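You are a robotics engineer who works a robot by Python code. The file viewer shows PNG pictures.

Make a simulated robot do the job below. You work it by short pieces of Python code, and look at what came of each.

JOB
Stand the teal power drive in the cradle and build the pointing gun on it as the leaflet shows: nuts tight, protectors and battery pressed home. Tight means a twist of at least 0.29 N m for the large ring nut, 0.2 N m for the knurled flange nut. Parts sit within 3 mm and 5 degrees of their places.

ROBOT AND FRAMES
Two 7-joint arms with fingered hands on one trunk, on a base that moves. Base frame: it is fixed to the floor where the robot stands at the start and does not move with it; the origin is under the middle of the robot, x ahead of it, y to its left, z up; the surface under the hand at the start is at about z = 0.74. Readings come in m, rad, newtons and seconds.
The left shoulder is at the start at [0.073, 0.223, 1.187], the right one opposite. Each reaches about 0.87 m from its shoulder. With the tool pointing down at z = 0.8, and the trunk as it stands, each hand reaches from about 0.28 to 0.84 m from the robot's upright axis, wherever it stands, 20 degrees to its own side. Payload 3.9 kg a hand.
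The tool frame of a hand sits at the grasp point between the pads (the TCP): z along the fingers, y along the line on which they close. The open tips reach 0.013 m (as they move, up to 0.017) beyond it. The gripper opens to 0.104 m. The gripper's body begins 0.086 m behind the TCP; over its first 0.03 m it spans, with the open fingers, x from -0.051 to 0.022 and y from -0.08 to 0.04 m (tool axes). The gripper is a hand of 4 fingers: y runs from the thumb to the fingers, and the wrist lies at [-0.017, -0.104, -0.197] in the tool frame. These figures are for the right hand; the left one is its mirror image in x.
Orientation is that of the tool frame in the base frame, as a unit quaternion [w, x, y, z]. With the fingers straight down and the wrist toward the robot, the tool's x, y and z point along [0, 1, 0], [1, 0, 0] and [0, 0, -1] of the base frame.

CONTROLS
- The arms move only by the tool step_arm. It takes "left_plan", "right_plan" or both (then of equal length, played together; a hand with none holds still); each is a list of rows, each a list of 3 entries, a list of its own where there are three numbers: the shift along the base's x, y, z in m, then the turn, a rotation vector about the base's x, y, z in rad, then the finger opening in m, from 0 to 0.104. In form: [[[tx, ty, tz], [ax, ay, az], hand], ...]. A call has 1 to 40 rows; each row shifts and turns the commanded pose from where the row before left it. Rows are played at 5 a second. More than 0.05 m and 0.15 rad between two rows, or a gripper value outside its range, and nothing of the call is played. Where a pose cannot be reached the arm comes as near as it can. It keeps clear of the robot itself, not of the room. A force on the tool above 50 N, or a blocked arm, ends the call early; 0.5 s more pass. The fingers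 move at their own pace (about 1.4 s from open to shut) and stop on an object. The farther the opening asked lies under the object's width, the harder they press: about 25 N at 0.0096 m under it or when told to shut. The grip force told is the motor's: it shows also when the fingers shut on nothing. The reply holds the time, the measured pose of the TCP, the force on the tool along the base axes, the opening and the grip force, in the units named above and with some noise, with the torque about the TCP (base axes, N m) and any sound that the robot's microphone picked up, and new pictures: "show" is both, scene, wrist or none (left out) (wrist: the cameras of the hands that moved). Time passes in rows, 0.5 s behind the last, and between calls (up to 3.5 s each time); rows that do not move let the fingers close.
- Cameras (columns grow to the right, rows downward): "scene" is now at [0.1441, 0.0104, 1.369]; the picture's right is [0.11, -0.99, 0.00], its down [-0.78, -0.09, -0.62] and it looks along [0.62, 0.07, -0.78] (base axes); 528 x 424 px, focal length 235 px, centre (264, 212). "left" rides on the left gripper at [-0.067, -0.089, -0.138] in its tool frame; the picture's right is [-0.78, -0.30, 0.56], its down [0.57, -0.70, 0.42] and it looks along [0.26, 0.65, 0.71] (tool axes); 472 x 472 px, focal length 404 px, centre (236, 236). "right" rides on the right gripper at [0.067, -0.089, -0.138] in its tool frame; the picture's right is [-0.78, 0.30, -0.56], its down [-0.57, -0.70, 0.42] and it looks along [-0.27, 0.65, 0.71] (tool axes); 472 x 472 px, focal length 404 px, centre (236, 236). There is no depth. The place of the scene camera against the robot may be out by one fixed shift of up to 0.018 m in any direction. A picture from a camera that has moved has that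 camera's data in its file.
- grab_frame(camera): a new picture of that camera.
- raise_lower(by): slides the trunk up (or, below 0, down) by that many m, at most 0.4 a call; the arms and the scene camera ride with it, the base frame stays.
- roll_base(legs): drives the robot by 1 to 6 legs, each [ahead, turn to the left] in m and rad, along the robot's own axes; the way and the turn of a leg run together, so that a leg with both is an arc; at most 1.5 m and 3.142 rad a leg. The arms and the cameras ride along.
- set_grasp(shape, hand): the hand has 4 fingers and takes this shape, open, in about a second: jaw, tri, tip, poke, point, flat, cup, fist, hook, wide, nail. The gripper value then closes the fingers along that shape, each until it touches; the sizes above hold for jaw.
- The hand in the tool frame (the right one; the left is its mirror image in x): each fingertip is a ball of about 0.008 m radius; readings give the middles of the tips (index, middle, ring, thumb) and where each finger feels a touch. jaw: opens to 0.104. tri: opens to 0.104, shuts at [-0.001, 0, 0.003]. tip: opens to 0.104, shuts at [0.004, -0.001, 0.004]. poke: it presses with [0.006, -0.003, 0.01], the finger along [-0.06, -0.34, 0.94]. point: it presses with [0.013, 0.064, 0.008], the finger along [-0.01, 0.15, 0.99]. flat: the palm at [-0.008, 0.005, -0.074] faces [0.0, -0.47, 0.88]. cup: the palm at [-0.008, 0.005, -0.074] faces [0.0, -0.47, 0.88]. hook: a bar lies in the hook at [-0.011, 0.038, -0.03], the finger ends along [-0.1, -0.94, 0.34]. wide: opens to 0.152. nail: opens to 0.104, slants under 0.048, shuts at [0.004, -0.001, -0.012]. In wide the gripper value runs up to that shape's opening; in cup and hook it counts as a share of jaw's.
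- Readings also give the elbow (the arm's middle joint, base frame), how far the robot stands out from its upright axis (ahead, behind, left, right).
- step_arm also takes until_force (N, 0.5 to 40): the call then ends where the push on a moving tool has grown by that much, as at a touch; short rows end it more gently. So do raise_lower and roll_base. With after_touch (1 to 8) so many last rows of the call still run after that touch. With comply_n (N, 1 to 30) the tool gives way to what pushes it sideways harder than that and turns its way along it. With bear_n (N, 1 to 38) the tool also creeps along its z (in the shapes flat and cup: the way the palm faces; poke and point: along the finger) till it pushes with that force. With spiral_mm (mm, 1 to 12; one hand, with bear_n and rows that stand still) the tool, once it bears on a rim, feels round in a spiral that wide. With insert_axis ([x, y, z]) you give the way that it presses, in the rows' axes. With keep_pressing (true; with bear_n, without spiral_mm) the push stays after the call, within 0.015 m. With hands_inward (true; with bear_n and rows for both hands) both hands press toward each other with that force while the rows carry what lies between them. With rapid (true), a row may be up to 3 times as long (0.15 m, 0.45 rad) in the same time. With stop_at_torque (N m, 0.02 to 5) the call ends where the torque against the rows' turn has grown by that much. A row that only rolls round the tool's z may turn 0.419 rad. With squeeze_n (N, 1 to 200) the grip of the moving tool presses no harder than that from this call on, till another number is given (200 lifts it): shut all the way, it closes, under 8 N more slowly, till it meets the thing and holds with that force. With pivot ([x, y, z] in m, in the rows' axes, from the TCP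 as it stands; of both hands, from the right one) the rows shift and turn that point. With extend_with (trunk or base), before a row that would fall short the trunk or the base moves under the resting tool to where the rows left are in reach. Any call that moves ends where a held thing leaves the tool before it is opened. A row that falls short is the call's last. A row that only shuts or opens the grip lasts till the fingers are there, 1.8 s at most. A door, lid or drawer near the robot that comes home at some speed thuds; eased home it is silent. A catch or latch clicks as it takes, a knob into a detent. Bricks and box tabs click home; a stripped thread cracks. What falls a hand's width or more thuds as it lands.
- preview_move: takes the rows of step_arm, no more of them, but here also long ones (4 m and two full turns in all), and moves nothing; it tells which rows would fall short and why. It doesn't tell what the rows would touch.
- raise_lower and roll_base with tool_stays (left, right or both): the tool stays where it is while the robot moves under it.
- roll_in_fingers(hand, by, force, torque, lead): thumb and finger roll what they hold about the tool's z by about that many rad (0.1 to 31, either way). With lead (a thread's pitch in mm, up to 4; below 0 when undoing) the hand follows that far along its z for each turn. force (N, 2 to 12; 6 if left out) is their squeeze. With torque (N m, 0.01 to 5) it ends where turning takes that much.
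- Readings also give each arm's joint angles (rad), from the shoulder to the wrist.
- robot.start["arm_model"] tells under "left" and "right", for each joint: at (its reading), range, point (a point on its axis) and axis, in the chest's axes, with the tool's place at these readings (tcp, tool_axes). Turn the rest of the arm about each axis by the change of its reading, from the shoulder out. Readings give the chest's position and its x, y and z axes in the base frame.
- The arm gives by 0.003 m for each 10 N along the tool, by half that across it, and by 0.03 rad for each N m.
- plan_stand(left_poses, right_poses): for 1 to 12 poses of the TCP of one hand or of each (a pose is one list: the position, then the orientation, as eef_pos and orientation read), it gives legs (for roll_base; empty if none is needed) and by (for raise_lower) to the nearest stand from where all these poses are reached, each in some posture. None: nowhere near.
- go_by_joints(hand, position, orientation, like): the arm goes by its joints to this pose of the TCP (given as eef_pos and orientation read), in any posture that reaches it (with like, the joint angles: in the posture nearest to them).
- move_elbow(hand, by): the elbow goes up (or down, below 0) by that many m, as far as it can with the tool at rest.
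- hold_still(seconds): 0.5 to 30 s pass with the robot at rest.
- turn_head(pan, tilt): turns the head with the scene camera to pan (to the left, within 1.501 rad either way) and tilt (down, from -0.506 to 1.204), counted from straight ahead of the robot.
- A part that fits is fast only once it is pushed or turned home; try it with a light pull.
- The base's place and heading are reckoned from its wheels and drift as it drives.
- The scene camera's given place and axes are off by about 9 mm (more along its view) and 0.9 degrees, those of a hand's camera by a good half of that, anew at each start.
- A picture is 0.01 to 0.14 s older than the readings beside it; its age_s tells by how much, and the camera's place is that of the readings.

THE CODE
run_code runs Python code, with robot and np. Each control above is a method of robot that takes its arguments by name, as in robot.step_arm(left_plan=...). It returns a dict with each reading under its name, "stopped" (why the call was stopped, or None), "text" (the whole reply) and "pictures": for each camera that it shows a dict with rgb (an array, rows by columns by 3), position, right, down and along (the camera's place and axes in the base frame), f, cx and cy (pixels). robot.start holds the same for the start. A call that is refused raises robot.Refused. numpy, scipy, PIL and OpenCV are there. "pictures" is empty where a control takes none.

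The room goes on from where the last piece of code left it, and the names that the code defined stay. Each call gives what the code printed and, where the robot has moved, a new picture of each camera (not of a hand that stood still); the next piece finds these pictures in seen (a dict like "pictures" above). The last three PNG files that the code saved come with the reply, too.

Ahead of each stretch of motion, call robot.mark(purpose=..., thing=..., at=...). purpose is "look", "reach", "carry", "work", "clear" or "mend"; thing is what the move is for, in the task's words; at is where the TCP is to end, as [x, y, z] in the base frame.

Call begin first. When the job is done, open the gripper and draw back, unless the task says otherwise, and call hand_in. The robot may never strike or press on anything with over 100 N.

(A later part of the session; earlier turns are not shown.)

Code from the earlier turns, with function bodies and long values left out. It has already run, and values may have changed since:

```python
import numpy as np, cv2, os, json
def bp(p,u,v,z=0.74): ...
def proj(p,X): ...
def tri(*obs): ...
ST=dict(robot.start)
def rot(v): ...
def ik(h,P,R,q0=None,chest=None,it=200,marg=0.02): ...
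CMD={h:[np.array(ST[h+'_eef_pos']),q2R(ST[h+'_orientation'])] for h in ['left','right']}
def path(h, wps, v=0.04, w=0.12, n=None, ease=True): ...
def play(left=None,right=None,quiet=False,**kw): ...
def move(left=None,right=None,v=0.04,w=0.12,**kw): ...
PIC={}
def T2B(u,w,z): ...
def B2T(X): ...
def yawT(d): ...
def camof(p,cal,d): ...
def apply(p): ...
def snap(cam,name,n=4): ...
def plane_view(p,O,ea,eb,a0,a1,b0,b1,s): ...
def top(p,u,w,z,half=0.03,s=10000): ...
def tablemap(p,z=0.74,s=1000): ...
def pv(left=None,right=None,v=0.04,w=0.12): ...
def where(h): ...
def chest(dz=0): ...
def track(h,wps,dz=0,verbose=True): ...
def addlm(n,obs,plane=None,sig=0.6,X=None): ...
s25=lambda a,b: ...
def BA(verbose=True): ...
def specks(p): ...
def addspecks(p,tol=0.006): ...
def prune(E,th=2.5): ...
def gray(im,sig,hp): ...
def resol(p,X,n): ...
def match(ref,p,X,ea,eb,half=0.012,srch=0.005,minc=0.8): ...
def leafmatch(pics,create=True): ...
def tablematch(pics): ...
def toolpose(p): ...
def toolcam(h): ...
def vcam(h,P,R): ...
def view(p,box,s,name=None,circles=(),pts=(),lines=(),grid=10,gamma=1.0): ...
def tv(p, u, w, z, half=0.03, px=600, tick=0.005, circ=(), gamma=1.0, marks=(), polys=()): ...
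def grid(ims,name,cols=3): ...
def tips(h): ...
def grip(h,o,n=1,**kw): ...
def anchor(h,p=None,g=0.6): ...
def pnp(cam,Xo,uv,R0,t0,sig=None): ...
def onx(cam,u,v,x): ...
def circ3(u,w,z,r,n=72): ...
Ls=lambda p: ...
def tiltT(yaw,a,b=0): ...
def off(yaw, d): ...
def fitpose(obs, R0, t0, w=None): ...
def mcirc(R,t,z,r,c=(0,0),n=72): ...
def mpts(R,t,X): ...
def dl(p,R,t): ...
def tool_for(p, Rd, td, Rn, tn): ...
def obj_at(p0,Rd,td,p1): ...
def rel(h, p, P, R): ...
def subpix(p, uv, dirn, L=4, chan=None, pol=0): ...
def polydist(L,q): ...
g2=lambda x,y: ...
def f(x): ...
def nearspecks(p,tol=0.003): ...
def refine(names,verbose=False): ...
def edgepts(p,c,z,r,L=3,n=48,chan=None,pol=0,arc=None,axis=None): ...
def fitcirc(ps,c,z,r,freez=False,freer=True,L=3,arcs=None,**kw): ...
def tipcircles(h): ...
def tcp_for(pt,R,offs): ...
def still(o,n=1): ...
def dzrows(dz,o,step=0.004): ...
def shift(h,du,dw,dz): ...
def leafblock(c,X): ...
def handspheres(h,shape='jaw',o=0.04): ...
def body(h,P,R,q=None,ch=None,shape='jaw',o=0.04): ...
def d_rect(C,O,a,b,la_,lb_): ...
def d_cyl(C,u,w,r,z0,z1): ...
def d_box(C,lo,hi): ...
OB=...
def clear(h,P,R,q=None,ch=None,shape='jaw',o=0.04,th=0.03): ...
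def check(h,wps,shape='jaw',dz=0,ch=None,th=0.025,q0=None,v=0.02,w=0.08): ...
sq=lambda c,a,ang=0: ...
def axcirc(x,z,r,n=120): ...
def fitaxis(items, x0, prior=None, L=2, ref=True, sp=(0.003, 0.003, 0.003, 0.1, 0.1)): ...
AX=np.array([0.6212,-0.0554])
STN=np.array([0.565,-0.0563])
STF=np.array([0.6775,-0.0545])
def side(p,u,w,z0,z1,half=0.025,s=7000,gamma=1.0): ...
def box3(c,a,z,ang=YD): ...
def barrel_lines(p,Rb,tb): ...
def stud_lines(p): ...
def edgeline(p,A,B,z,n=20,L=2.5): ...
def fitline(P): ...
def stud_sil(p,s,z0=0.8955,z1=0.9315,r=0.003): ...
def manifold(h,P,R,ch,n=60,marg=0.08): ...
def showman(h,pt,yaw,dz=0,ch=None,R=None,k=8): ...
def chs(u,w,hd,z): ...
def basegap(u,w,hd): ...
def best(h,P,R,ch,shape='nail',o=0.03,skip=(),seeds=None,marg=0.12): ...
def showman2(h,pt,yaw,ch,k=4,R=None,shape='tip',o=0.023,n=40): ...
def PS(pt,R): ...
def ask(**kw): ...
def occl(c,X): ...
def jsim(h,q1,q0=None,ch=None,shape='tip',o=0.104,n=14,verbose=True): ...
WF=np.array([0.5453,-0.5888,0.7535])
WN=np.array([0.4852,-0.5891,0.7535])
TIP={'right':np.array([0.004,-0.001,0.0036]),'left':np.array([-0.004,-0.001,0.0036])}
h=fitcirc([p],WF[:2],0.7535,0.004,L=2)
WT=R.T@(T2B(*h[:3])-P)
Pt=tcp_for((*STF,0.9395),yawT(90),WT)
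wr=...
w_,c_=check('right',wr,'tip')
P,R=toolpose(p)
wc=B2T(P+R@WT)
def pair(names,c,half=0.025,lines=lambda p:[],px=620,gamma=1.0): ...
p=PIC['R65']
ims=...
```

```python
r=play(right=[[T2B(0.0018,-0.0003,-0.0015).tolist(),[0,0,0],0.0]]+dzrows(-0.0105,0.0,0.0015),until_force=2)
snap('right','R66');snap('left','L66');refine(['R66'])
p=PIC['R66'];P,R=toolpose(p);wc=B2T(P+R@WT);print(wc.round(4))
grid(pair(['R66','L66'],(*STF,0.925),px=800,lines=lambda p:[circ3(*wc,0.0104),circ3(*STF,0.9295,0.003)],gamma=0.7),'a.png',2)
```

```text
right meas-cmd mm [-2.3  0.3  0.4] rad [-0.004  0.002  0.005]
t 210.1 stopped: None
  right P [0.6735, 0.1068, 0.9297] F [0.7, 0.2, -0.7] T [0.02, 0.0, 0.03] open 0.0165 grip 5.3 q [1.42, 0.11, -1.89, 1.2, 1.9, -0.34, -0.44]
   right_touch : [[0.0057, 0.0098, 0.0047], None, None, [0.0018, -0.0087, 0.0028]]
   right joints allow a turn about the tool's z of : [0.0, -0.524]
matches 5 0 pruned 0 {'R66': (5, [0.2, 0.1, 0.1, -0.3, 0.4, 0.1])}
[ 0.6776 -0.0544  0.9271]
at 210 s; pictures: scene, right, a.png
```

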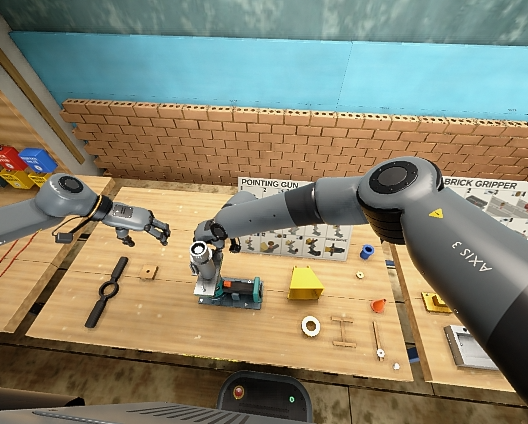

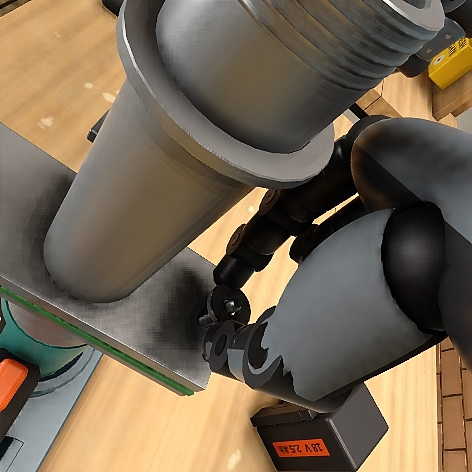

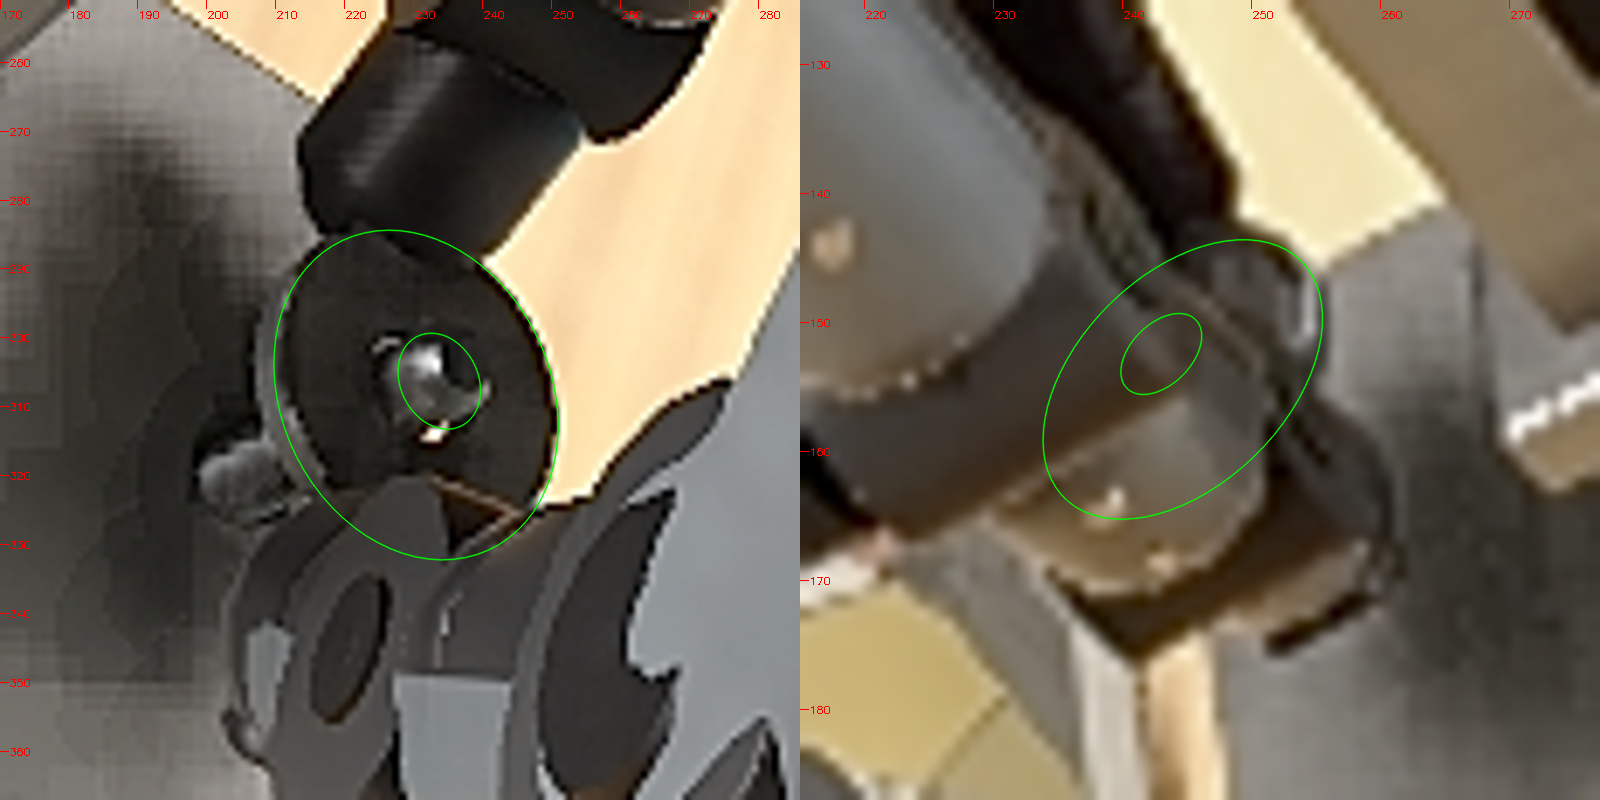

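```python
def pinchR(h,line,lean,d=None):
    s=1 if h=='right' else -1
    d=np.array(d if d is not None else [s*0.0085,0.0296,0.001]);d=d/np.linalg.norm(d);z=np.array([0,0,1.])-d*d[2];z/=np.linalg.norm(z)
    F=np.c_[np.cross(d,z),d,z]
    return yawT(line)@rot([0,np.radians(lean),0])@F.T
OB['nut1']=lambda C:d_cyl(C,0.7334,-0.5639,0.012,0.74,0.753)
for line in(90,105,120):
  for lean in(-12,-18,-24):
    R=pinchR('right',line,lean);P=tcp_for((*STN,0.913),R,TIP['right']);q,a,b=ik('right',P,R,np.array(ST['right_joint angles']),chest(0),marg=0.05)
    P2=tcp_for((*WN[:2],0.752),R,TIP['right']);q2,a2,b2=ik('right',P2,R,np.array([0.53,1.05,-1.44,1.25,2.39,-0.67,-2.04]),chest(0),marg=0.05)
    print(line,lean,B2T(R[:,2]).round(2),round(a+b,4),q.round(2),{k:v[0] for k,v in clear('right',P,R,q,chest(0),'tip',0.035,0.04).items()},'| pick',round(a2+b2,4),{k:v[0] for k,v in clear('right',P2,R,q2,chest(0),'tip',0.035,0.03).items()})
```

```text
90 -12 [ 0.21  0.03 -0.98] 0.1522 [ 2.02 -0.35 -2.42  1.58  2.81  0.56 -0.34] {'drive': -0.001, 'barrel': -0.01} | pick 0.0 {'cap1': 0.005}
90 -18 [ 0.31  0.03 -0.95] 0.2159 [ 1.99 -0.35 -2.45  1.59  2.81  0.65 -0.43] {'drive': -0.002, 'barrel': -0.008} | pick 0.0 {'cap1': 0.003}
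90 -24 [ 0.41  0.03 -0.91] 0.274 [ 1.93 -0.35 -2.47  1.59  2.81  0.75 -0.54] {'drive': -0.002, 'barrel': -0.002} | pick 0.0005 {'cap1': 0.001}
105 -12 [ 0.19  0.09 -0.98] 0.0004 [ 2.02 -0.35 -2.38  1.59  2.8   0.52 -0.55] {'drive': -0.001, 'barrel': -0.008} | pick 0.0004 {'cap1': 0.014}
105 -18 [ 0.29  0.11 -0.95] 0.0482 [ 2.   -0.35 -2.4   1.61  2.81  0.62 -0.64] {'drive': -0.002, 'barrel': -0.003} | pick 0.0001 {'cap1': 0.013}
105 -24 [ 0.38  0.14 -0.91] 0.0936 [ 1.96 -0.35 -2.42  1.62  2.81  0.73 -0.73] {'drive': -0.002, 'barrel': 0.003} | pick 0.0001 {'cap1': 0.011}
120 -12 [ 0.16  0.13 -0.98] 0.0004 [ 1.92 -0.24 -2.4   1.59  2.33  0.44 -0.46] {'drive': -0.001, 'barrel': -0.003} | pick 0.0 {'cap1': 0.024}
120 -18 [ 0.25  0.18 -0.95] 0.0002 [ 1.97 -0.31 -2.43  1.62  2.49  0.59 -0.59] {'drive': -0.002, 'barrel': 0.001} | pick 0.0004 {'cap1': 0.023}
120 -24 [ 0.34  0.23 -0.91] 0.0 [ 1.98 -0.35 -2.44  1.64  2.61  0.7  -0.73] {'drive': -0.002, 'barrel': 0.005} | pick 0.0001 {'table2': 0.025, 'cap1': 0.021}
at 210 s; pictures: none, as the robot has not moved
```

```python
for line in(75,90,105,120):
  for lean in(-32,-40):
    R=pinchR('right',line,lean);P=tcp_for((*STN,0.916),R,TIP['right'])
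    m=manifold('right',P,R,chest(0),25)
    P2=tcp_for((*WN[:2],0.752),R,TIP['right']);q2,a2,b2=ik('right',P2,R,np.array([0.53,1.05,-1.44,1.25,2.39,-0.67,-2.04]),chest(0),marg=0.05)
    print(line,lean,clear('right',P,R,None,None,'tip',0.035,0.04).get('barrel'),len(m),[(q.round(1).tolist(),e[2].round(2)) for q,e in (m[:1]+m[len(m)//2:][:1])],'| pick',round(a2+b2,4),{k:v[0] for k,v in clear('right',P2,R,q2,chest(0),'tip',0.035,0.03).items()})
```

```text
75 -32 (0.004, [0.584, -0.045, 0.978]) 10 [([0.0, -0.0, -1.3, 1.4, -0.8, -0.8, 0.4], np.float64(1.11)), ([0.4, 0.1, -1.3, 1.7, 2.8, 1.0, -2.7], np.float64(1.13))] | pick 0.0 {'cap1': -0.006}
75 -40 (0.012, [0.575, -0.043, 0.979]) 14 [([0.0, -0.0, -1.3, 1.4, -1.0, -0.8, 0.6], np.float64(1.11)), ([-0.5, -0.3, -0.9, 1.3, -1.5, -0.3, 0.3], np.float64(1.15))] | pick 0.0001 {'cap1': -0.008}
90 -32 (0.007, [0.58, -0.041, 0.978]) 9 [([0.1, 0.1, -1.3, 1.5, -0.5, -0.7, 0.1], np.float64(1.11)), ([-0.4, -0.3, -1.0, 1.5, -0.4, -0.5, -0.7], np.float64(1.14))] | pick 0.0 {'cap1': -0.001}
90 -40 (0.016, [0.571, -0.041, 0.979]) 14 [([0.1, 0.1, -1.3, 1.5, -0.8, -0.6, 0.4], np.float64(1.11)), ([0.5, 0.2, -1.4, 1.7, 2.8, 0.8, -2.8], np.float64(1.15))] | pick 0.0004 {'cap1': -0.003}
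105 -32 (0.011, [0.579, -0.059, 0.969]) 11 [([-0.0, 0.1, -1.1, 1.6, -0.0, -0.6, -0.6], np.float64(1.1)), ([-0.4, -0.3, -0.5, 1.5, -2.7, 0.7, 1.3], np.float64(1.13))] | pick 0.0 {'table2': 0.024, 'cap1': 0.009}
105 -40 (0.019, [0.572, -0.061, 0.971]) 17 [([-0.1, 0.1, -1.1, 1.6, -0.2, -0.5, -0.6], np.float64(1.1)), ([0.3, 0.3, -1.5, 1.6, -0.6, -0.5, 0.3], np.float64(1.13))] | pick 0.0002 {'table2': 0.017, 'cap1': 0.008}
120 -32 (0.011, [0.579, -0.055, 0.969]) 17 [([-0.0, 0.0, -1.0, 1.7, 0.5, -0.8, -1.2], np.float64(1.1)), ([0.9, 0.4, -1.8, 1.6, -0.3, -0.3, 0.7], np.float64(1.22))] | pick 0.0002 {'table2': 0.013, 'cap1': 0.02}
120 -40 (0.018, [0.573, -0.059, 0.971]) 16 [([-0.1, 0.0, -1.0, 1.7, 0.5, -0.7, -1.4], np.float64(1.1)), ([0.4, 0.3, -1.4, 1.7, 0.1, -0.3, -0.4], np.float64(1.13))] | pick 0.0005 {'table2': 0.007, 'cap1': 0.019}
at 210 s; pictures: none, as the robot has not moved
```

```python
snap('scene','S66',6)
def sphov(p,h,P,R,shape,o):
    S=handspheres(h,shape,o);C=S[:,:3]@R.T+P;uv=proj(p,C);return [(a,b,r*p['f']/((c-p['position'])@p['along'])) for (a,b),r,c in zip(uv,S[:,3],C)]
P,R=toolpose(PIC['R66'])
ims=[view(PIC['L66'],(60,0,320,220),3.5,gamma=0.6,grid=20),view(PIC['L66'],(60,0,320,220),3.5,gamma=0.6,grid=20,circles=sphov(PIC['L66'],'right',P,R,'tip',0.015))]
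grid(ims,'a.png',2);print(ST['right_fingertips'])
```

```text
[[0.0081, 0.0148, 0.0045], [-0.0106, -0.003, -0.0551], [-0.0296, -0.005, -0.0621], [0.0003, -0.015, 0.0025]]
at 210 s; pictures: a.png
```

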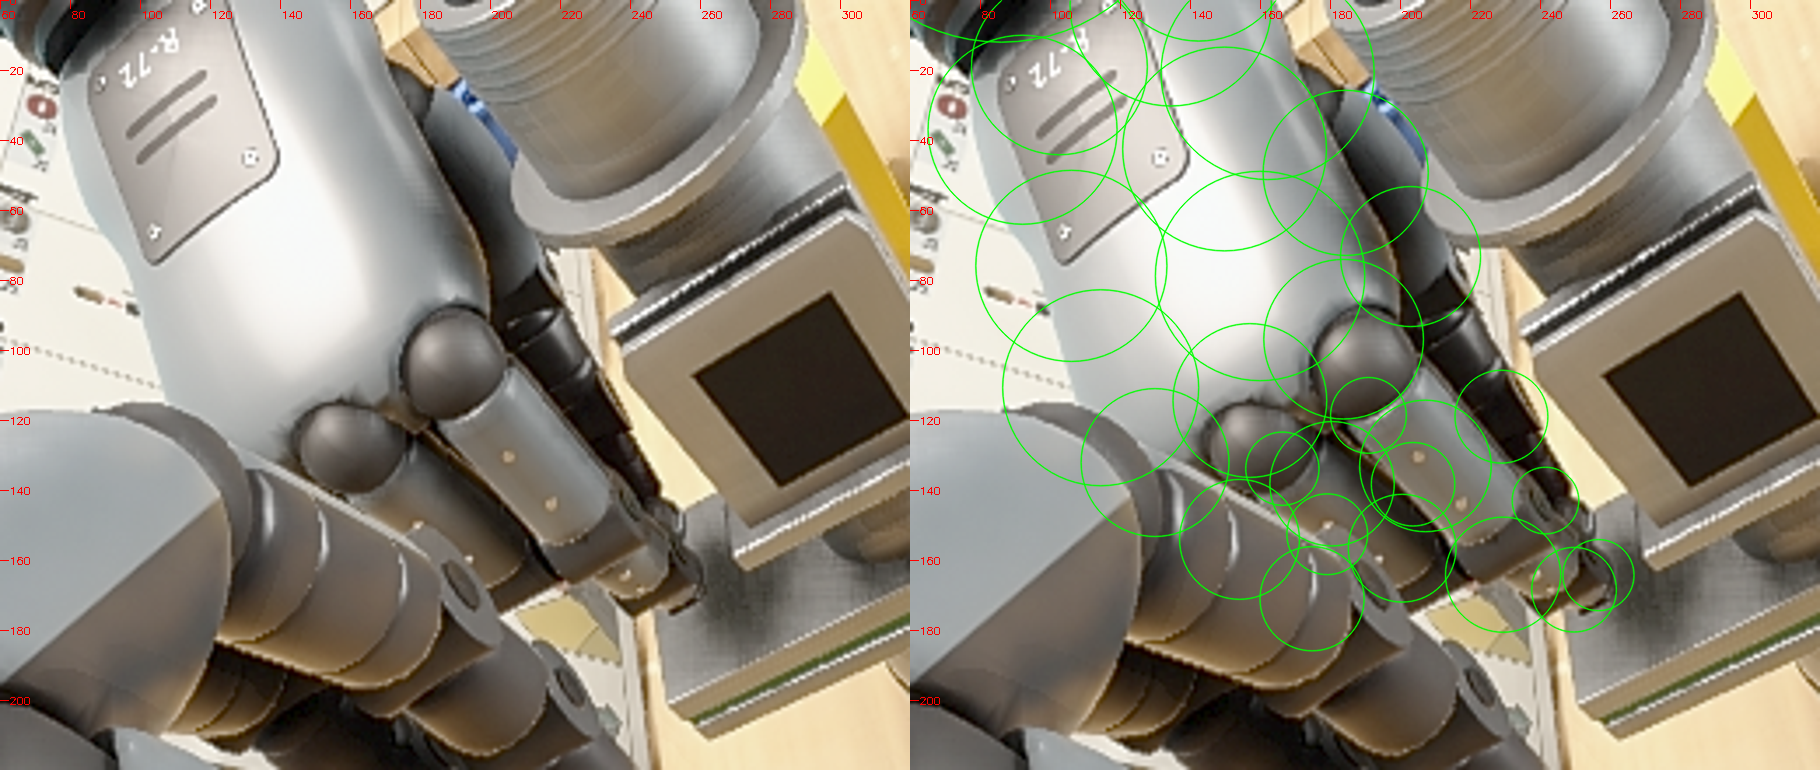

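```python
S=PIC['S66']
for uv,z in(((445,327),0.83),((456,368),0.83),((427,381),0.802),((382,199),0.802),((410,380),0.741),((422,293),0.82)): print(uv,B2T(bp(S,*uv,z=z)).round(3))
OB['tray']=lambda C:d_box(C,(0.44,-1.2,0.8),(0.70,-0.75,0.85))
RW=pinchR('right',108,-36);Pw=tcp_for((*WN[:2],0.7521),RW,TIP['right'])
P0=CMD['right'][0]+[0,0,-0.011]
wr=[(P0+T2B(0.004,0,0.03),None,0.032),(P0+T2B(0.012,-0.06,0.05),None,0.032),(T2B(0.62,-0.30,0.95),pinchR('right',106,-14),0.034),(T2B(0.50,-0.55,0.85),RW,0.034),(Pw+[0,0,0.04],RW,0.034)]
sv=CMD['right'];CMD['right']=[P0,sv[1]];check('right',wr+[(Pw,RW,0.034)],'tip');CMD['right']=sv;pv(right=wr)
```

```text
(445, 327) [ 0.558 -0.755  0.83 ]
(456, 368) [ 0.458 -0.747  0.83 ]
(427, 381) [ 0.423 -0.678  0.802]
(382, 199) [ 1.071 -0.689  0.802]
(410, 380) [ 0.427 -0.664  0.741]
(422, 293) [ 0.658 -0.725  0.82 ]
right ik 0.0002 q [0.69, 0.96, -2.47, 1.33, 1.23, 1.09, -0.99] clear {'drive': (0.015, [0.672, -0.04, 0.927]), 'barrel': (0.015, [0.672, -0.029, 1.016]), 'table2': (0.018, [0.44, -0.666, 0.823]), 'cap1': (0.011, [0.483, -0.63, 0.761]), 'tray': (0.024, [0.403, -0.733, 0.906])}
preview 18 rows: every row is in reach
at 210 s; pictures: scene
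```

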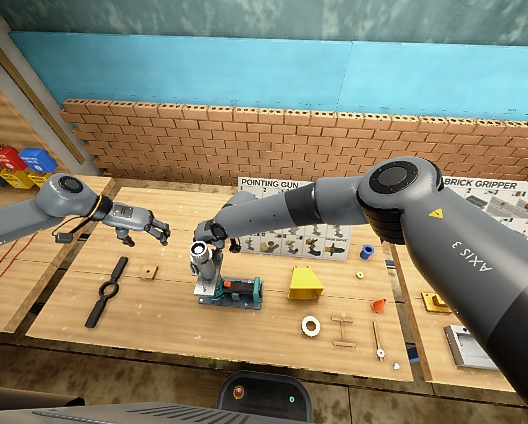

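```python
OB['table2']=lambda C:d_box(C,(0.42,-2,0.74),(1.12,-0.678,0.802))
X,e=tri((PIC['R2'],164.5,302.5),(PIC['L60'],316.5,24),(PIC['L57'],342.7,94.6),(S,396.3,366.6));print('cap1 top',B2T(X).round(4),e)
for line in(50,55,60,65,70,95,100,105,110):
  for lean in(-34,):
    R=pinchR('right',line,lean);P2=tcp_for((*WN[:2],0.752),R,TIP['right']);q2,a2,b2=ik('right',P2,R,np.array([0.53,1.05,-1.44,1.25,2.39,-0.67,-2.04]),chest(0),marg=0.05)
    print(line,lean,round(a2+b2,4),q2.round(1),clear('right',P2,R,q2,chest(0),'tip',0.031,0.03))
```

```text
cap1 top [ 0.4555 -0.6269  0.7574] [array([-1.2,  0.3]), array([ 0.9, -0.5]), array([0. , 0.2]), array([ 0.6, -0.7])]
50 -34 0.0004 [-0.7  0.5 -0.1  1.7  2.2 -0.2 -2.6] {'cap1': (0.003, [0.451, -0.608, 0.761])}
55 -34 0.0 [-0.7  0.5 -0.1  1.6  2.4 -0.2 -2.7] {'cap1': (-0.0, [0.453, -0.611, 0.761])}
60 -34 0.0002 [-0.6  0.6 -0.2  1.6  2.5 -0.3 -2.8] {'cap1': (-0.003, [0.455, -0.614, 0.761])}
65 -34 0.0 [-0.6  0.7 -0.3  1.5  2.6 -0.3 -2.9] {'cap1': (-0.005, [0.457, -0.617, 0.761])}
70 -34 0.0003 [-0.5  0.8 -0.3  1.5  2.7 -0.4 -2.9] {'cap1': (-0.006, [0.46, -0.619, 0.761])}
95 -34 0.0001 [-0.3  1.  -0.6  1.4  2.6 -0.7 -3. ] {'table2': (0.012, [0.441, -0.649, 0.805]), 'cap1': (0.002, [0.475, -0.627, 0.761])}
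100 -34 0.0001 [-0.3  1.  -0.6  1.3  2.6 -0.7 -3. ] {'table2': (0.008, [0.446, -0.652, 0.805]), 'cap1': (0.006, [0.478, -0.628, 0.761])}
105 -34 0.0002 [-0.2  1.  -0.6  1.3  2.6 -0.8 -3. ] {'table2': (0.005, [0.452, -0.655, 0.805]), 'cap1': (0.009, [0.481, -0.628, 0.761])}
110 -34 0.0005 [-0.2  1.  -0.6  1.3  2.5 -0.9 -3. ] {'table2': (0.002, [0.458, -0.658, 0.805]), 'cap1': (0.012, [0.485, -0.628, 0.761]), 'tray': (0.023, [0.413, -0.734, 0.91])}
at 210 s; pictures: none, as the robot has not moved
```

```python
RW=pinchR('right',110,-20);Pw=tcp_for((*WN[:2],0.7521),RW,TIP['right'])
r=play(right=dzrows(-0.0105,0.0,0.0035),until_force=3,quiet=True);print(r['stopped']);where('right')
robot.mark(purpose='clear',thing='washer',at=(CMD['right'][0]+T2B(0.012,-0.06,0.05)).tolist())
r=grip('right',0.032,1,quiet=True)
P0=CMD['right'][0]
wr=[(P0+T2B(0.004,0,0.03),None,0.032),(P0+T2B(0.012,-0.06,0.05),None,0.032),(T2B(0.62,-0.30,0.95),pinchR('right',108,-8),0.032),(T2B(0.50,-0.55,0.85),RW,0.032),(Pw+[0,0,0.045],RW,0.032)]
w_,c_=check('right',wr+[(Pw,RW,0.032)],'tip')
assert w_<0.005 and all(v[0]>0.009 for k,v in c_.items() if k!='drive')
robot.mark(purpose='reach',thing='second washer',at=Pw.tolist())
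rows=path('right',wr,0.04);rows=path('right',wr[:2],0.02)[:-1] if False else rows
r=play(right=rows,quiet=True);print(r['stopped'])
r=play(right=dzrows(-0.025,0.032,0.005))
where('right');print(tips('right').round(4))
snap('right','R67');snap('left','L67');refine(['R67','L67'])
p=PIC['R67'];x=fitcirc([p],WN[:2],0.7535,0.0104,L=3);h=fitcirc([p],x[:2],0.7535,0.004,L=2)
grid(pair(['L67'],(*STF,0.915),px=700)+pair(['R67'],WN,half=0.04,px=700,lines=lambda p:[circ3(*x)]),'a.png',2)
```

```text
None
right T [ 0.6797 -0.0551  0.9188] yaw 90.3 z-axis [-0.002 -0.004 -1.   ]
right ik 0.0001 q [0.81, 1.02, -2.48, 1.42, 1.06, 0.82, -0.7] clear {'drive': (0.015, [0.672, -0.031, 0.928]), 'barrel': (0.015, [0.672, -0.029, 1.017]), 'table2': (0.01, [0.471, -0.653, 0.816]), 'cap1': (0.015, [0.487, -0.628, 0.764])}
None
right meas-cmd mm [-3.3  1.8 -0.5] rad [-0.001  0.004 -0.003]
t 218.2 stopped: None
  right P [0.6095, -0.4551, 0.7764] F [-0.2, -0.5, -0.2] T [0.01, -0.03, 0.01] open 0.0317 grip 0.0 q [0.65, 1.2, -2.17, 1.49, 0.73, 0.68, -0.55]
   right joints allow a turn about the tool's z of : [2.793, -3.316]
right T [ 0.485  -0.586   0.7764] yaw 95.3 z-axis [ 0.307  0.146 -0.94 ]
[[ 0.4764 -0.5629  0.7724]
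 [ 0.4818 -0.5966  0.8223]
 [ 0.4975 -0.5996  0.8362]
 [ 0.4881 -0.6091  0.7705]]
matches 11 38 pruned 1 {'R67': (4, [0.1, 0.5, -0.1, -0.0, -0.0, -0.4]), 'L67': (44, [0.1, 0.1, 0.1, -0.6, 0.3, 0.4])}
circle u,w,z,r [ 0.485  -0.5888  0.7535  0.0104] n 48 med 0.19
circle u,w,z,r [ 0.4853 -0.5886  0.7535  0.0041] n 48 med 0.15
at 218 s; pictures: scene, right, a.png
```

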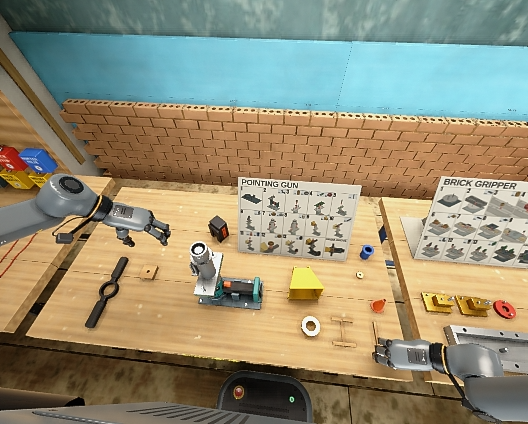

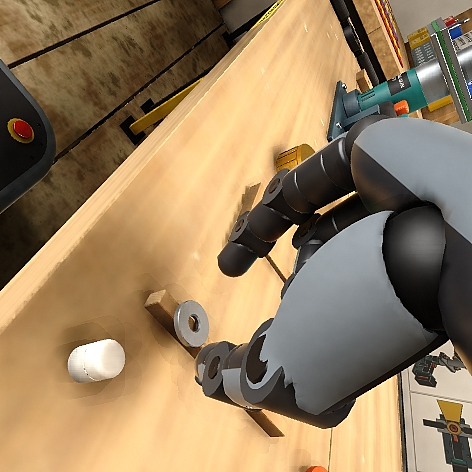

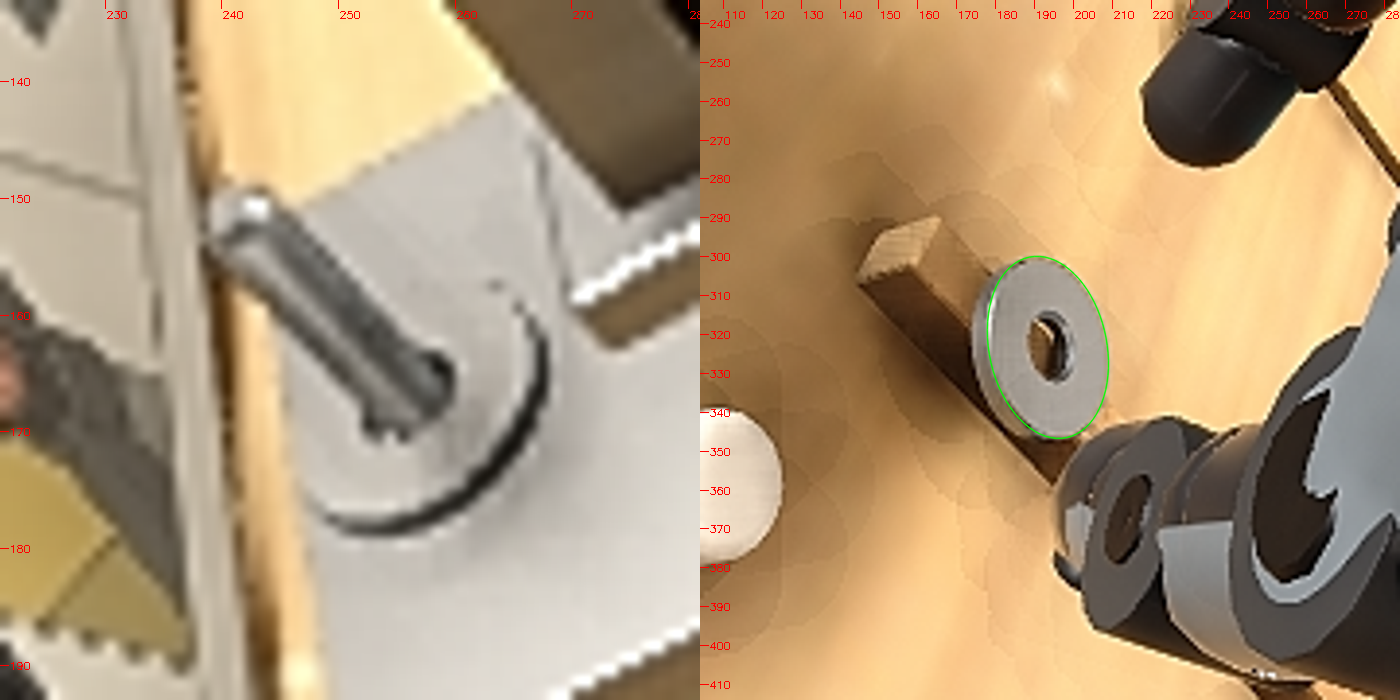

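```python
WN=np.array([0.4852,-0.5887,0.7535])
Pg=tcp_for((WN[0],WN[1],0.7524),RW,[0.004,0,0.003]);P1,R1=rel('right',p,Pg,RW)
print(B2T(Pg),B2T(toolpose(p)[0]),B2T(P1))
r=move(right=[(P1+[0,0,0.010],R1,0.032),(P1,R1,0.032)],v=0.004,until_force=3)
print(tips('right').round(4))
snap('right','R68');refine(['R68']);p=PIC['R68'];print(B2T(toolpose(p)[0]).round(4))
x=fitcirc([p],WN[:2],0.7535,0.0104,L=2);h=fitcirc([p],WN[:2],0.7535,0.004,L=2)
P,R=toolpose(p);print('washer mid in tool',(R.T@(T2B(*h[:2],0.7524)-P)).round(4))
view(p,(150,220,310,380),4,'a.png',lines=[proj(p,circ3(*WN,0.0104))]);
```

```text
[ 0.48805343 -0.58893931  0.75649886] [ 0.48589075 -0.58739238  0.77657408] [ 0.48993517 -0.58998692  0.75681087]
right meas-cmd mm [-0.8  0.2  1. ] rad [ 0.002 -0.001  0.005]
t 219.9 stopped: None
  right P [0.6144, -0.4576, 0.7578] F [-0.3, -1.2, 1.7] T [-0.04, -0.06, 0.0] open 0.0317 grip 0.1 q [0.61, 1.12, -2.16, 1.38, 0.74, 0.72, -0.54]
   right_touch : [None, None, None, [0.003, -0.028, 0.0125]]
   right joints allow a turn about the tool's z of : [2.793, -3.316]
[[ 0.4804 -0.5665  0.7538]
 [ 0.4857 -0.6003  0.8037]
 [ 0.5013 -0.6032  0.8177]
 [ 0.4932 -0.6129  0.7518]]
matches 5 0 pruned 0 {'R68': (5, [-0.1, 0.1, 0.1, -0.1, -0.3, -0.2])}
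[ 0.4886 -0.5897  0.7568]
circle u,w,z,r [ 0.4857 -0.5885  0.7535  0.0102] n 48 med 0.19
circle u,w,z,r [ 0.4851 -0.5892  0.7535  0.0034] n 48 med 0.09
washer mid in tool [0.0047 0.0003 0.0031]
at 220 s; pictures: scene, right, a.png
```

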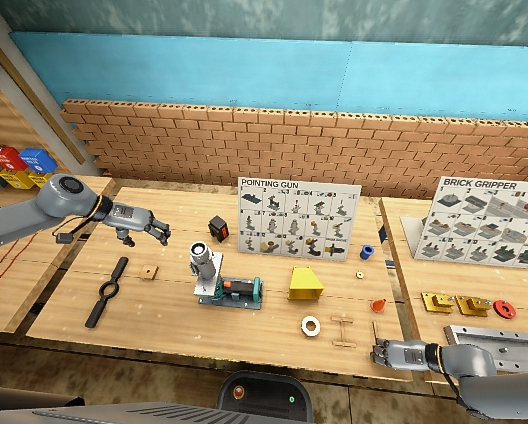

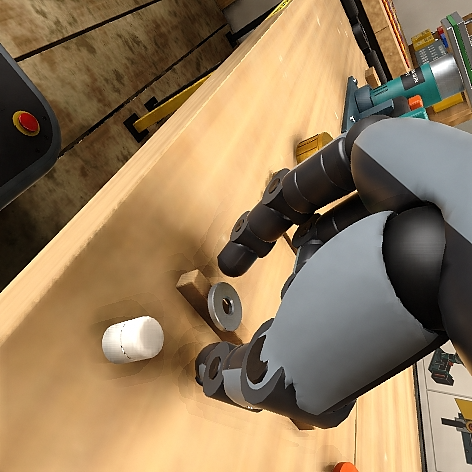

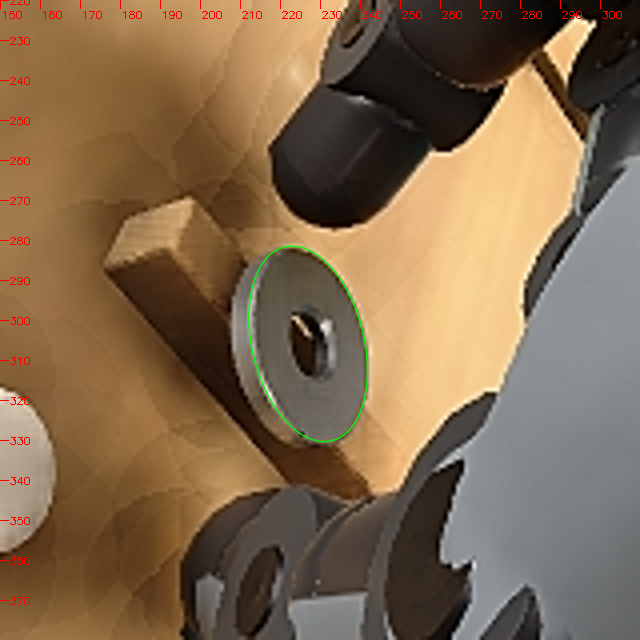

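```python
r=play(right=[[T2B(-0.0004,0.0003,0.0006).tolist(),[0,0,0],0.028]]+still(0.0,3),squeeze_n=5)
snap('right','R69');refine(['R69'])
robot.mark(purpose='carry',thing='second washer',at=T2B(*STN,0.918).tolist())
r=play(right=dzrows(0.024,0.0,0.008))
snap('right','R70');refine(['R70'])
grid([view(PIC[n],(160,240,300,380),4.5) for n in('R68','R69','R70')],'a.png',3)
```

```text
right meas-cmd mm [-0.4 -0.1  0.3] rad [ 0.    -0.003  0.007]
t 221.4 stopped: None
  right P [0.6144, -0.4578, 0.7577] F [0.4, 0.5, -0.1] T [-0.01, 0.02, 0.0] open 0.016 grip 5.0 q [0.61, 1.12, -2.16, 1.38, 0.74, 0.72, -0.54]
   left_mean force : [-0.13, -0.1, 0.09]
   right_mean force : [-0.03, 0.28, 0.4]
   right_touch : [[0.0061, 0.0054, 0.0034], None, None, [0.0013, -0.0141, 0.0031]]
   right joints allow a turn about the tool's z of : [2.793, -3.316]
matches 7 0 pruned 0 {'R69': (7, [-0.1, 0.1, 0.1, -0.4, -0.2, -0.0])}
right meas-cmd mm [-0.4 -0.3 -0.1] rad [ 0.002 -0.001  0.008]
t 222.5 stopped: None
  right P [0.6144, -0.458, 0.7813] F [-0.3, 0.1, -0.5] T [0.0, 0.02, 0.04] open 0.0134 grip 3.1 q [0.65, 1.21, -2.16, 1.49, 0.7, 0.68, -0.54]
   right_touch : [[0.0061, 0.0049, 0.005], None, None, [0.0019, -0.0137, 0.0024]]
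   right joints allow a turn about the tool's z of : [2.793, -3.316]
matches 12 0 pruned 1 {'R70': (11, [0.1, 0.0, 0.1, -0.5, -0.1, 0.0])}
at 222 s; pictures: scene, right, a.png
```

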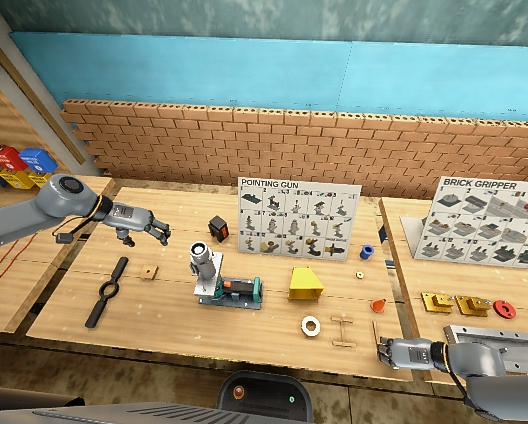

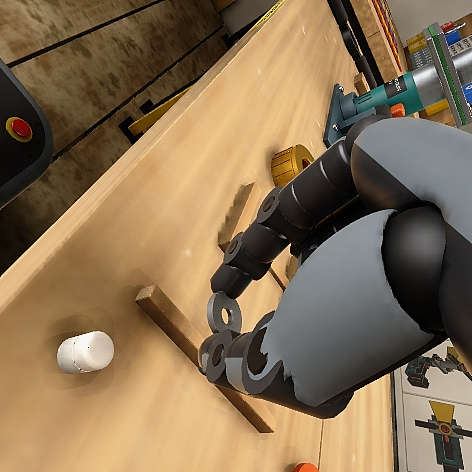

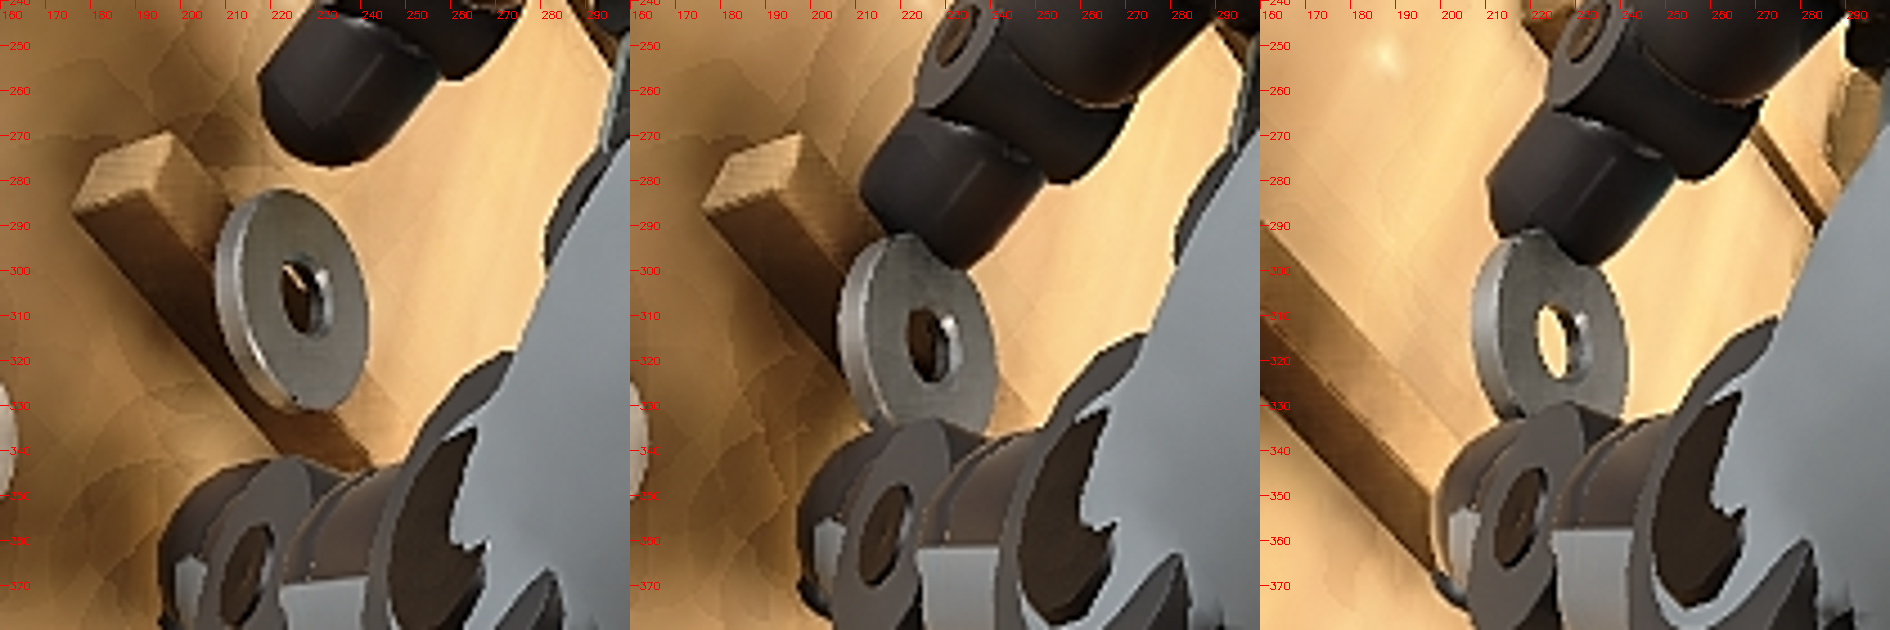

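```python
p=PIC['R69'];c=B2T(bp(p,227.3,316.6,z=0.7535));x=fitcirc([p],c[:2],0.7535,0.004,L=1.5,freer=False);P,R=toolpose(p)
WT=R.T@(T2B(x[0],x[1],0.7524)-P);print(c.round(4),WT.round(4));nW=R.T@np.array([0,0,1.])
RP=pinchR('right',112,-32);Pt=tcp_for((*STN,0.941),RP,WT)
wr=[(T2B(0.49,-0.53,0.87),pinchR('right',110,-22),0.0),(T2B(0.53,-0.25,0.955),RP,0.0),(Pt+T2B(-0.015,-0.04,0.028),RP,0.0),(Pt+[0,0,0.02],RP,0.0)]
w_,c_=check('right',wr+[(Pt+[0,0,-0.025],RP,0.03)],'tip');pv(right=wr)
grid([tv(p,x[0],x[1],0.7535,0.016,600,circ=[(x[0],x[1],0.004),(x[0],x[1],0.0104)])],'a.png',1)
```

```text
circle u,w,z,r [ 0.4874 -0.5934  0.7535  0.004 ] n 48 med 0.35
[ 0.4871 -0.5934  0.7535] [ 0.0028 -0.0039  0.0032]
right ik 0.0002 q [0.06, 0.11, -1.12, 1.67, 0.2, -0.63, -0.78] clear {'barrel': (0.005, [0.578, -0.054, 1.004]), 'drive': (0.001, [0.571, -0.075, 0.913])}
preview 17 rows: every row is in reach
at 222 s; pictures: scene, a.png
```

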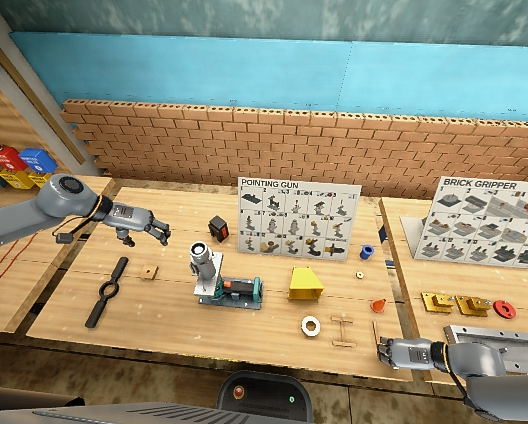

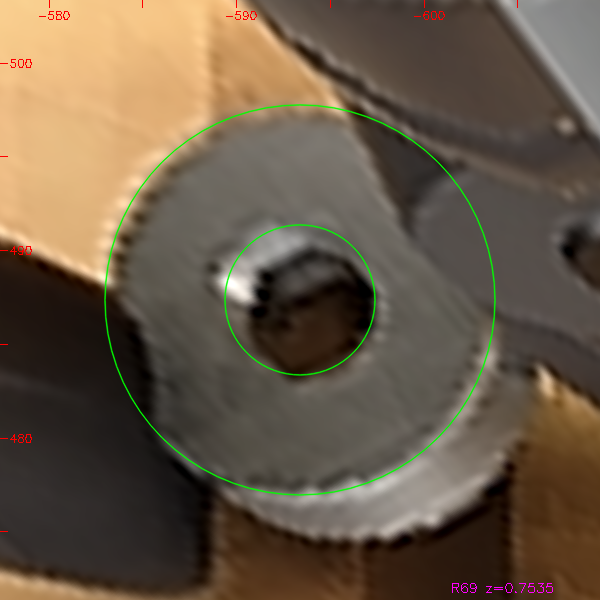

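```python
RP=pinchR('right',112,-35);Pt=tcp_for((*STN,0.942),RP,WT)
wr=[(T2B(0.49,-0.53,0.87),pinchR('right',110,-22),0.0),(T2B(0.525,-0.25,0.955),RP,0.0),(Pt+T2B(-0.02,-0.04,0.024),RP,0.0),(Pt+T2B(-0.006,0,0.018),RP,0.0)]
w_,c_=check('right',wr+[(Pt,RP,0.0)],'tip')
r=move(right=wr,v=0.04,quiet=True);print(r['stopped'])
r=move(right=[(Pt,RP,0.0)],v=0.005,until_force=3)
where('right')
snap('right','R71');snap('left','L71');refine(['R71','L71'])
p=PIC['R71'];P,R=toolpose(p);wc=B2T(P+R@WT);nw=B2T(R@nW);print(wc.round(4),nw.round(2))
def tcirc(c,n,r,dz=0):
    n=np.array(n)/np.linalg.norm(n);a=np.cross(n,[1,0,0.]);a/=np.linalg.norm(a);b=np.cross(n,a)
    return np.array([T2B(*(np.array(c)+dz*n+r*(a*np.cos(t)+b*np.sin(t)))) for t in np.linspace(0,2*np.pi,73)])
grid(pair(['R71','L71'],(*STN,0.932),px=900,lines=lambda p:[tcirc(wc,nw,0.0104,0.0011),tcirc(wc,nw,0.004,0.0011),circ3(*STN,0.9295,0.003),circ3(*STN,0.9047,0.003)],gamma=0.8),'a.png',2)
```

```text
right ik 0.0002 q [-0.02, 0.08, -1.08, 1.75, 0.17, -0.68, -0.88] clear {'barrel': (0.01, [0.575, -0.055, 0.995])}
None
right meas-cmd mm [-1.6 -0.   0.4] rad [0.    0.003 0.004]
t 228.0 stopped: None
  right P [0.5601, 0.0815, 0.9473] F [-0.5, 0.1, 0.2] T [0.01, -0.01, -0.01] open 0.0152 grip 3.1 q [0.02, 0.12, -1.12, 1.74, 0.16, -0.66, -0.8]
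   right_touch : [[0.0062, 0.0055, 0.0042], None, None, [0.0028, -0.0123, 0.0026]]
   right joints allow a turn about the tool's z of : [0.349, -2.618]
right T [ 0.5635 -0.0528  0.9473] yaw 100.0 z-axis [ 0.516  0.248 -0.82 ]
matches 23 38 pruned 0 {'R71': (17, [0.1, 0.3, 0.1, -0.6, 0.4, -0.1]), 'L71': (44, [0.1, -0.0, 0.2, -0.1, 0.5, 0.1])}
[ 0.5642 -0.0562  0.9421] [-0.23 -0.1   0.97]
at 228 s; pictures: scene, right, a.png
```

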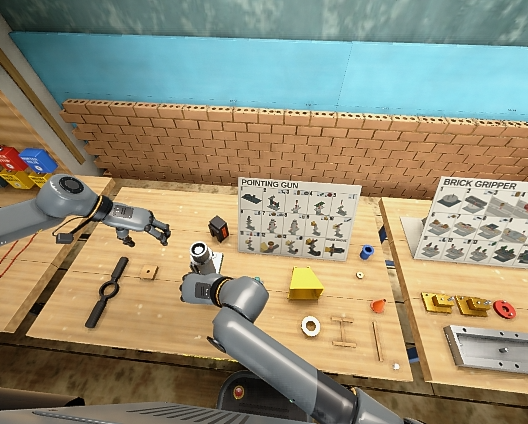

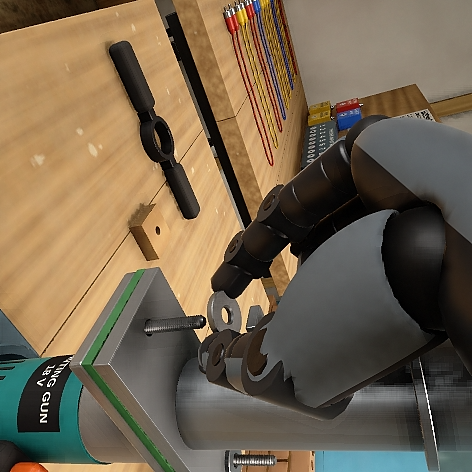

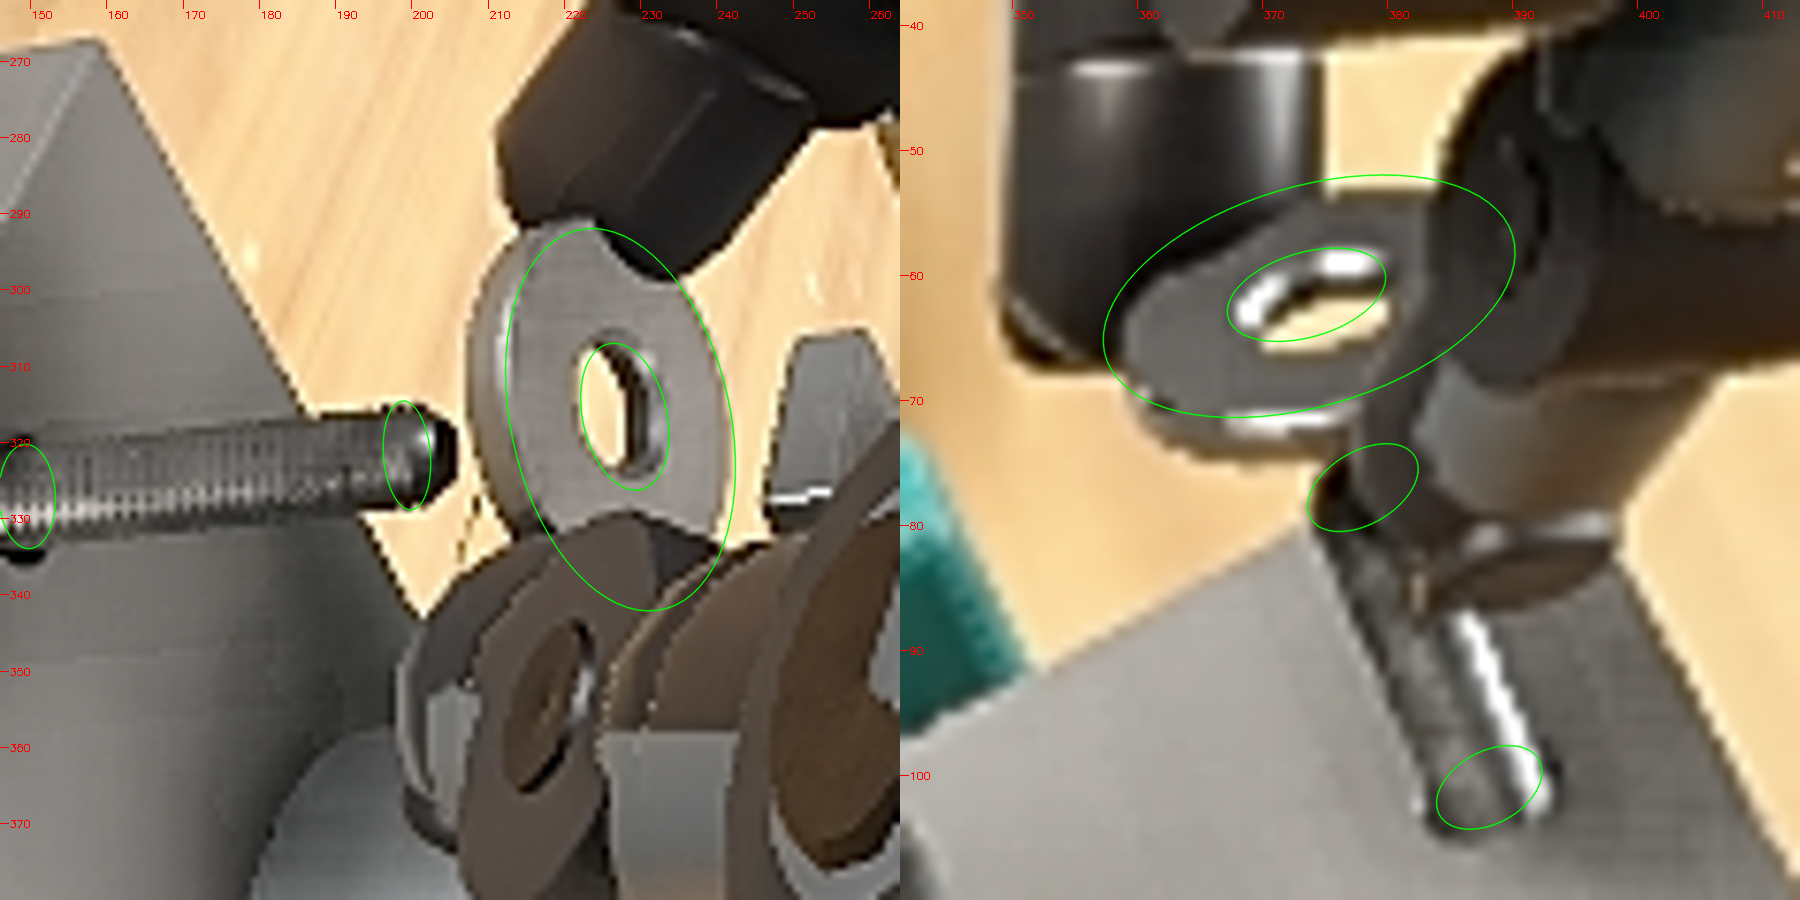

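```python
X,e=tri((PIC['R71'],227.4,315.7),(PIC['L71'],374,61.8));X=B2T(X);print(X.round(4),e)
mid=X-0.0011*nw;d=np.array([*STN])-mid[:2];print(d)
r=play(right=[[T2B(d[0],d[1],-0.002).tolist(),[0,0,0],0.0]]+dzrows(-0.014,0.0,0.002),until_force=2.5)
snap('right','R72');snap('left','L72');refine(['R72'])
p=PIC['R72'];P,R=toolpose(p);wc=B2T(P+R@WT);print(wc.round(4))
grid(pair(['R72','L72'],(*STN,0.925),px=700,gamma=0.8),'a.png',2)
```

```text
[ 0.5636 -0.056   0.9429] [array([0.1, 0.1]), array([0.1, 0. ])]
[ 0.00110023 -0.00036937]
right meas-cmd mm [-1.   0.2  0.3] rad [0.    0.003 0.004]
t 230.0 stopped: None
  right P [0.5618, 0.0816, 0.9312] F [-0.8, -0.6, 0.9] T [0.0, 0.01, 0.02] open 0.0153 grip 3.1 q [0.03, 0.12, -1.12, 1.7, 0.17, -0.61, -0.81]
   right_touch : [[0.0063, 0.0057, 0.004], None, None, [0.0018, -0.0132, 0.0033]]
   right joints allow a turn about the tool's z of : [0.349, -2.443]
matches 21 0 pruned 0 {'R72': (21, [0.0, 0.3, -0.0, -0.5, 0.2, -0.2])}
[ 0.5651 -0.0566  0.9261]
at 230 s; pictures: scene, right, a.png
```

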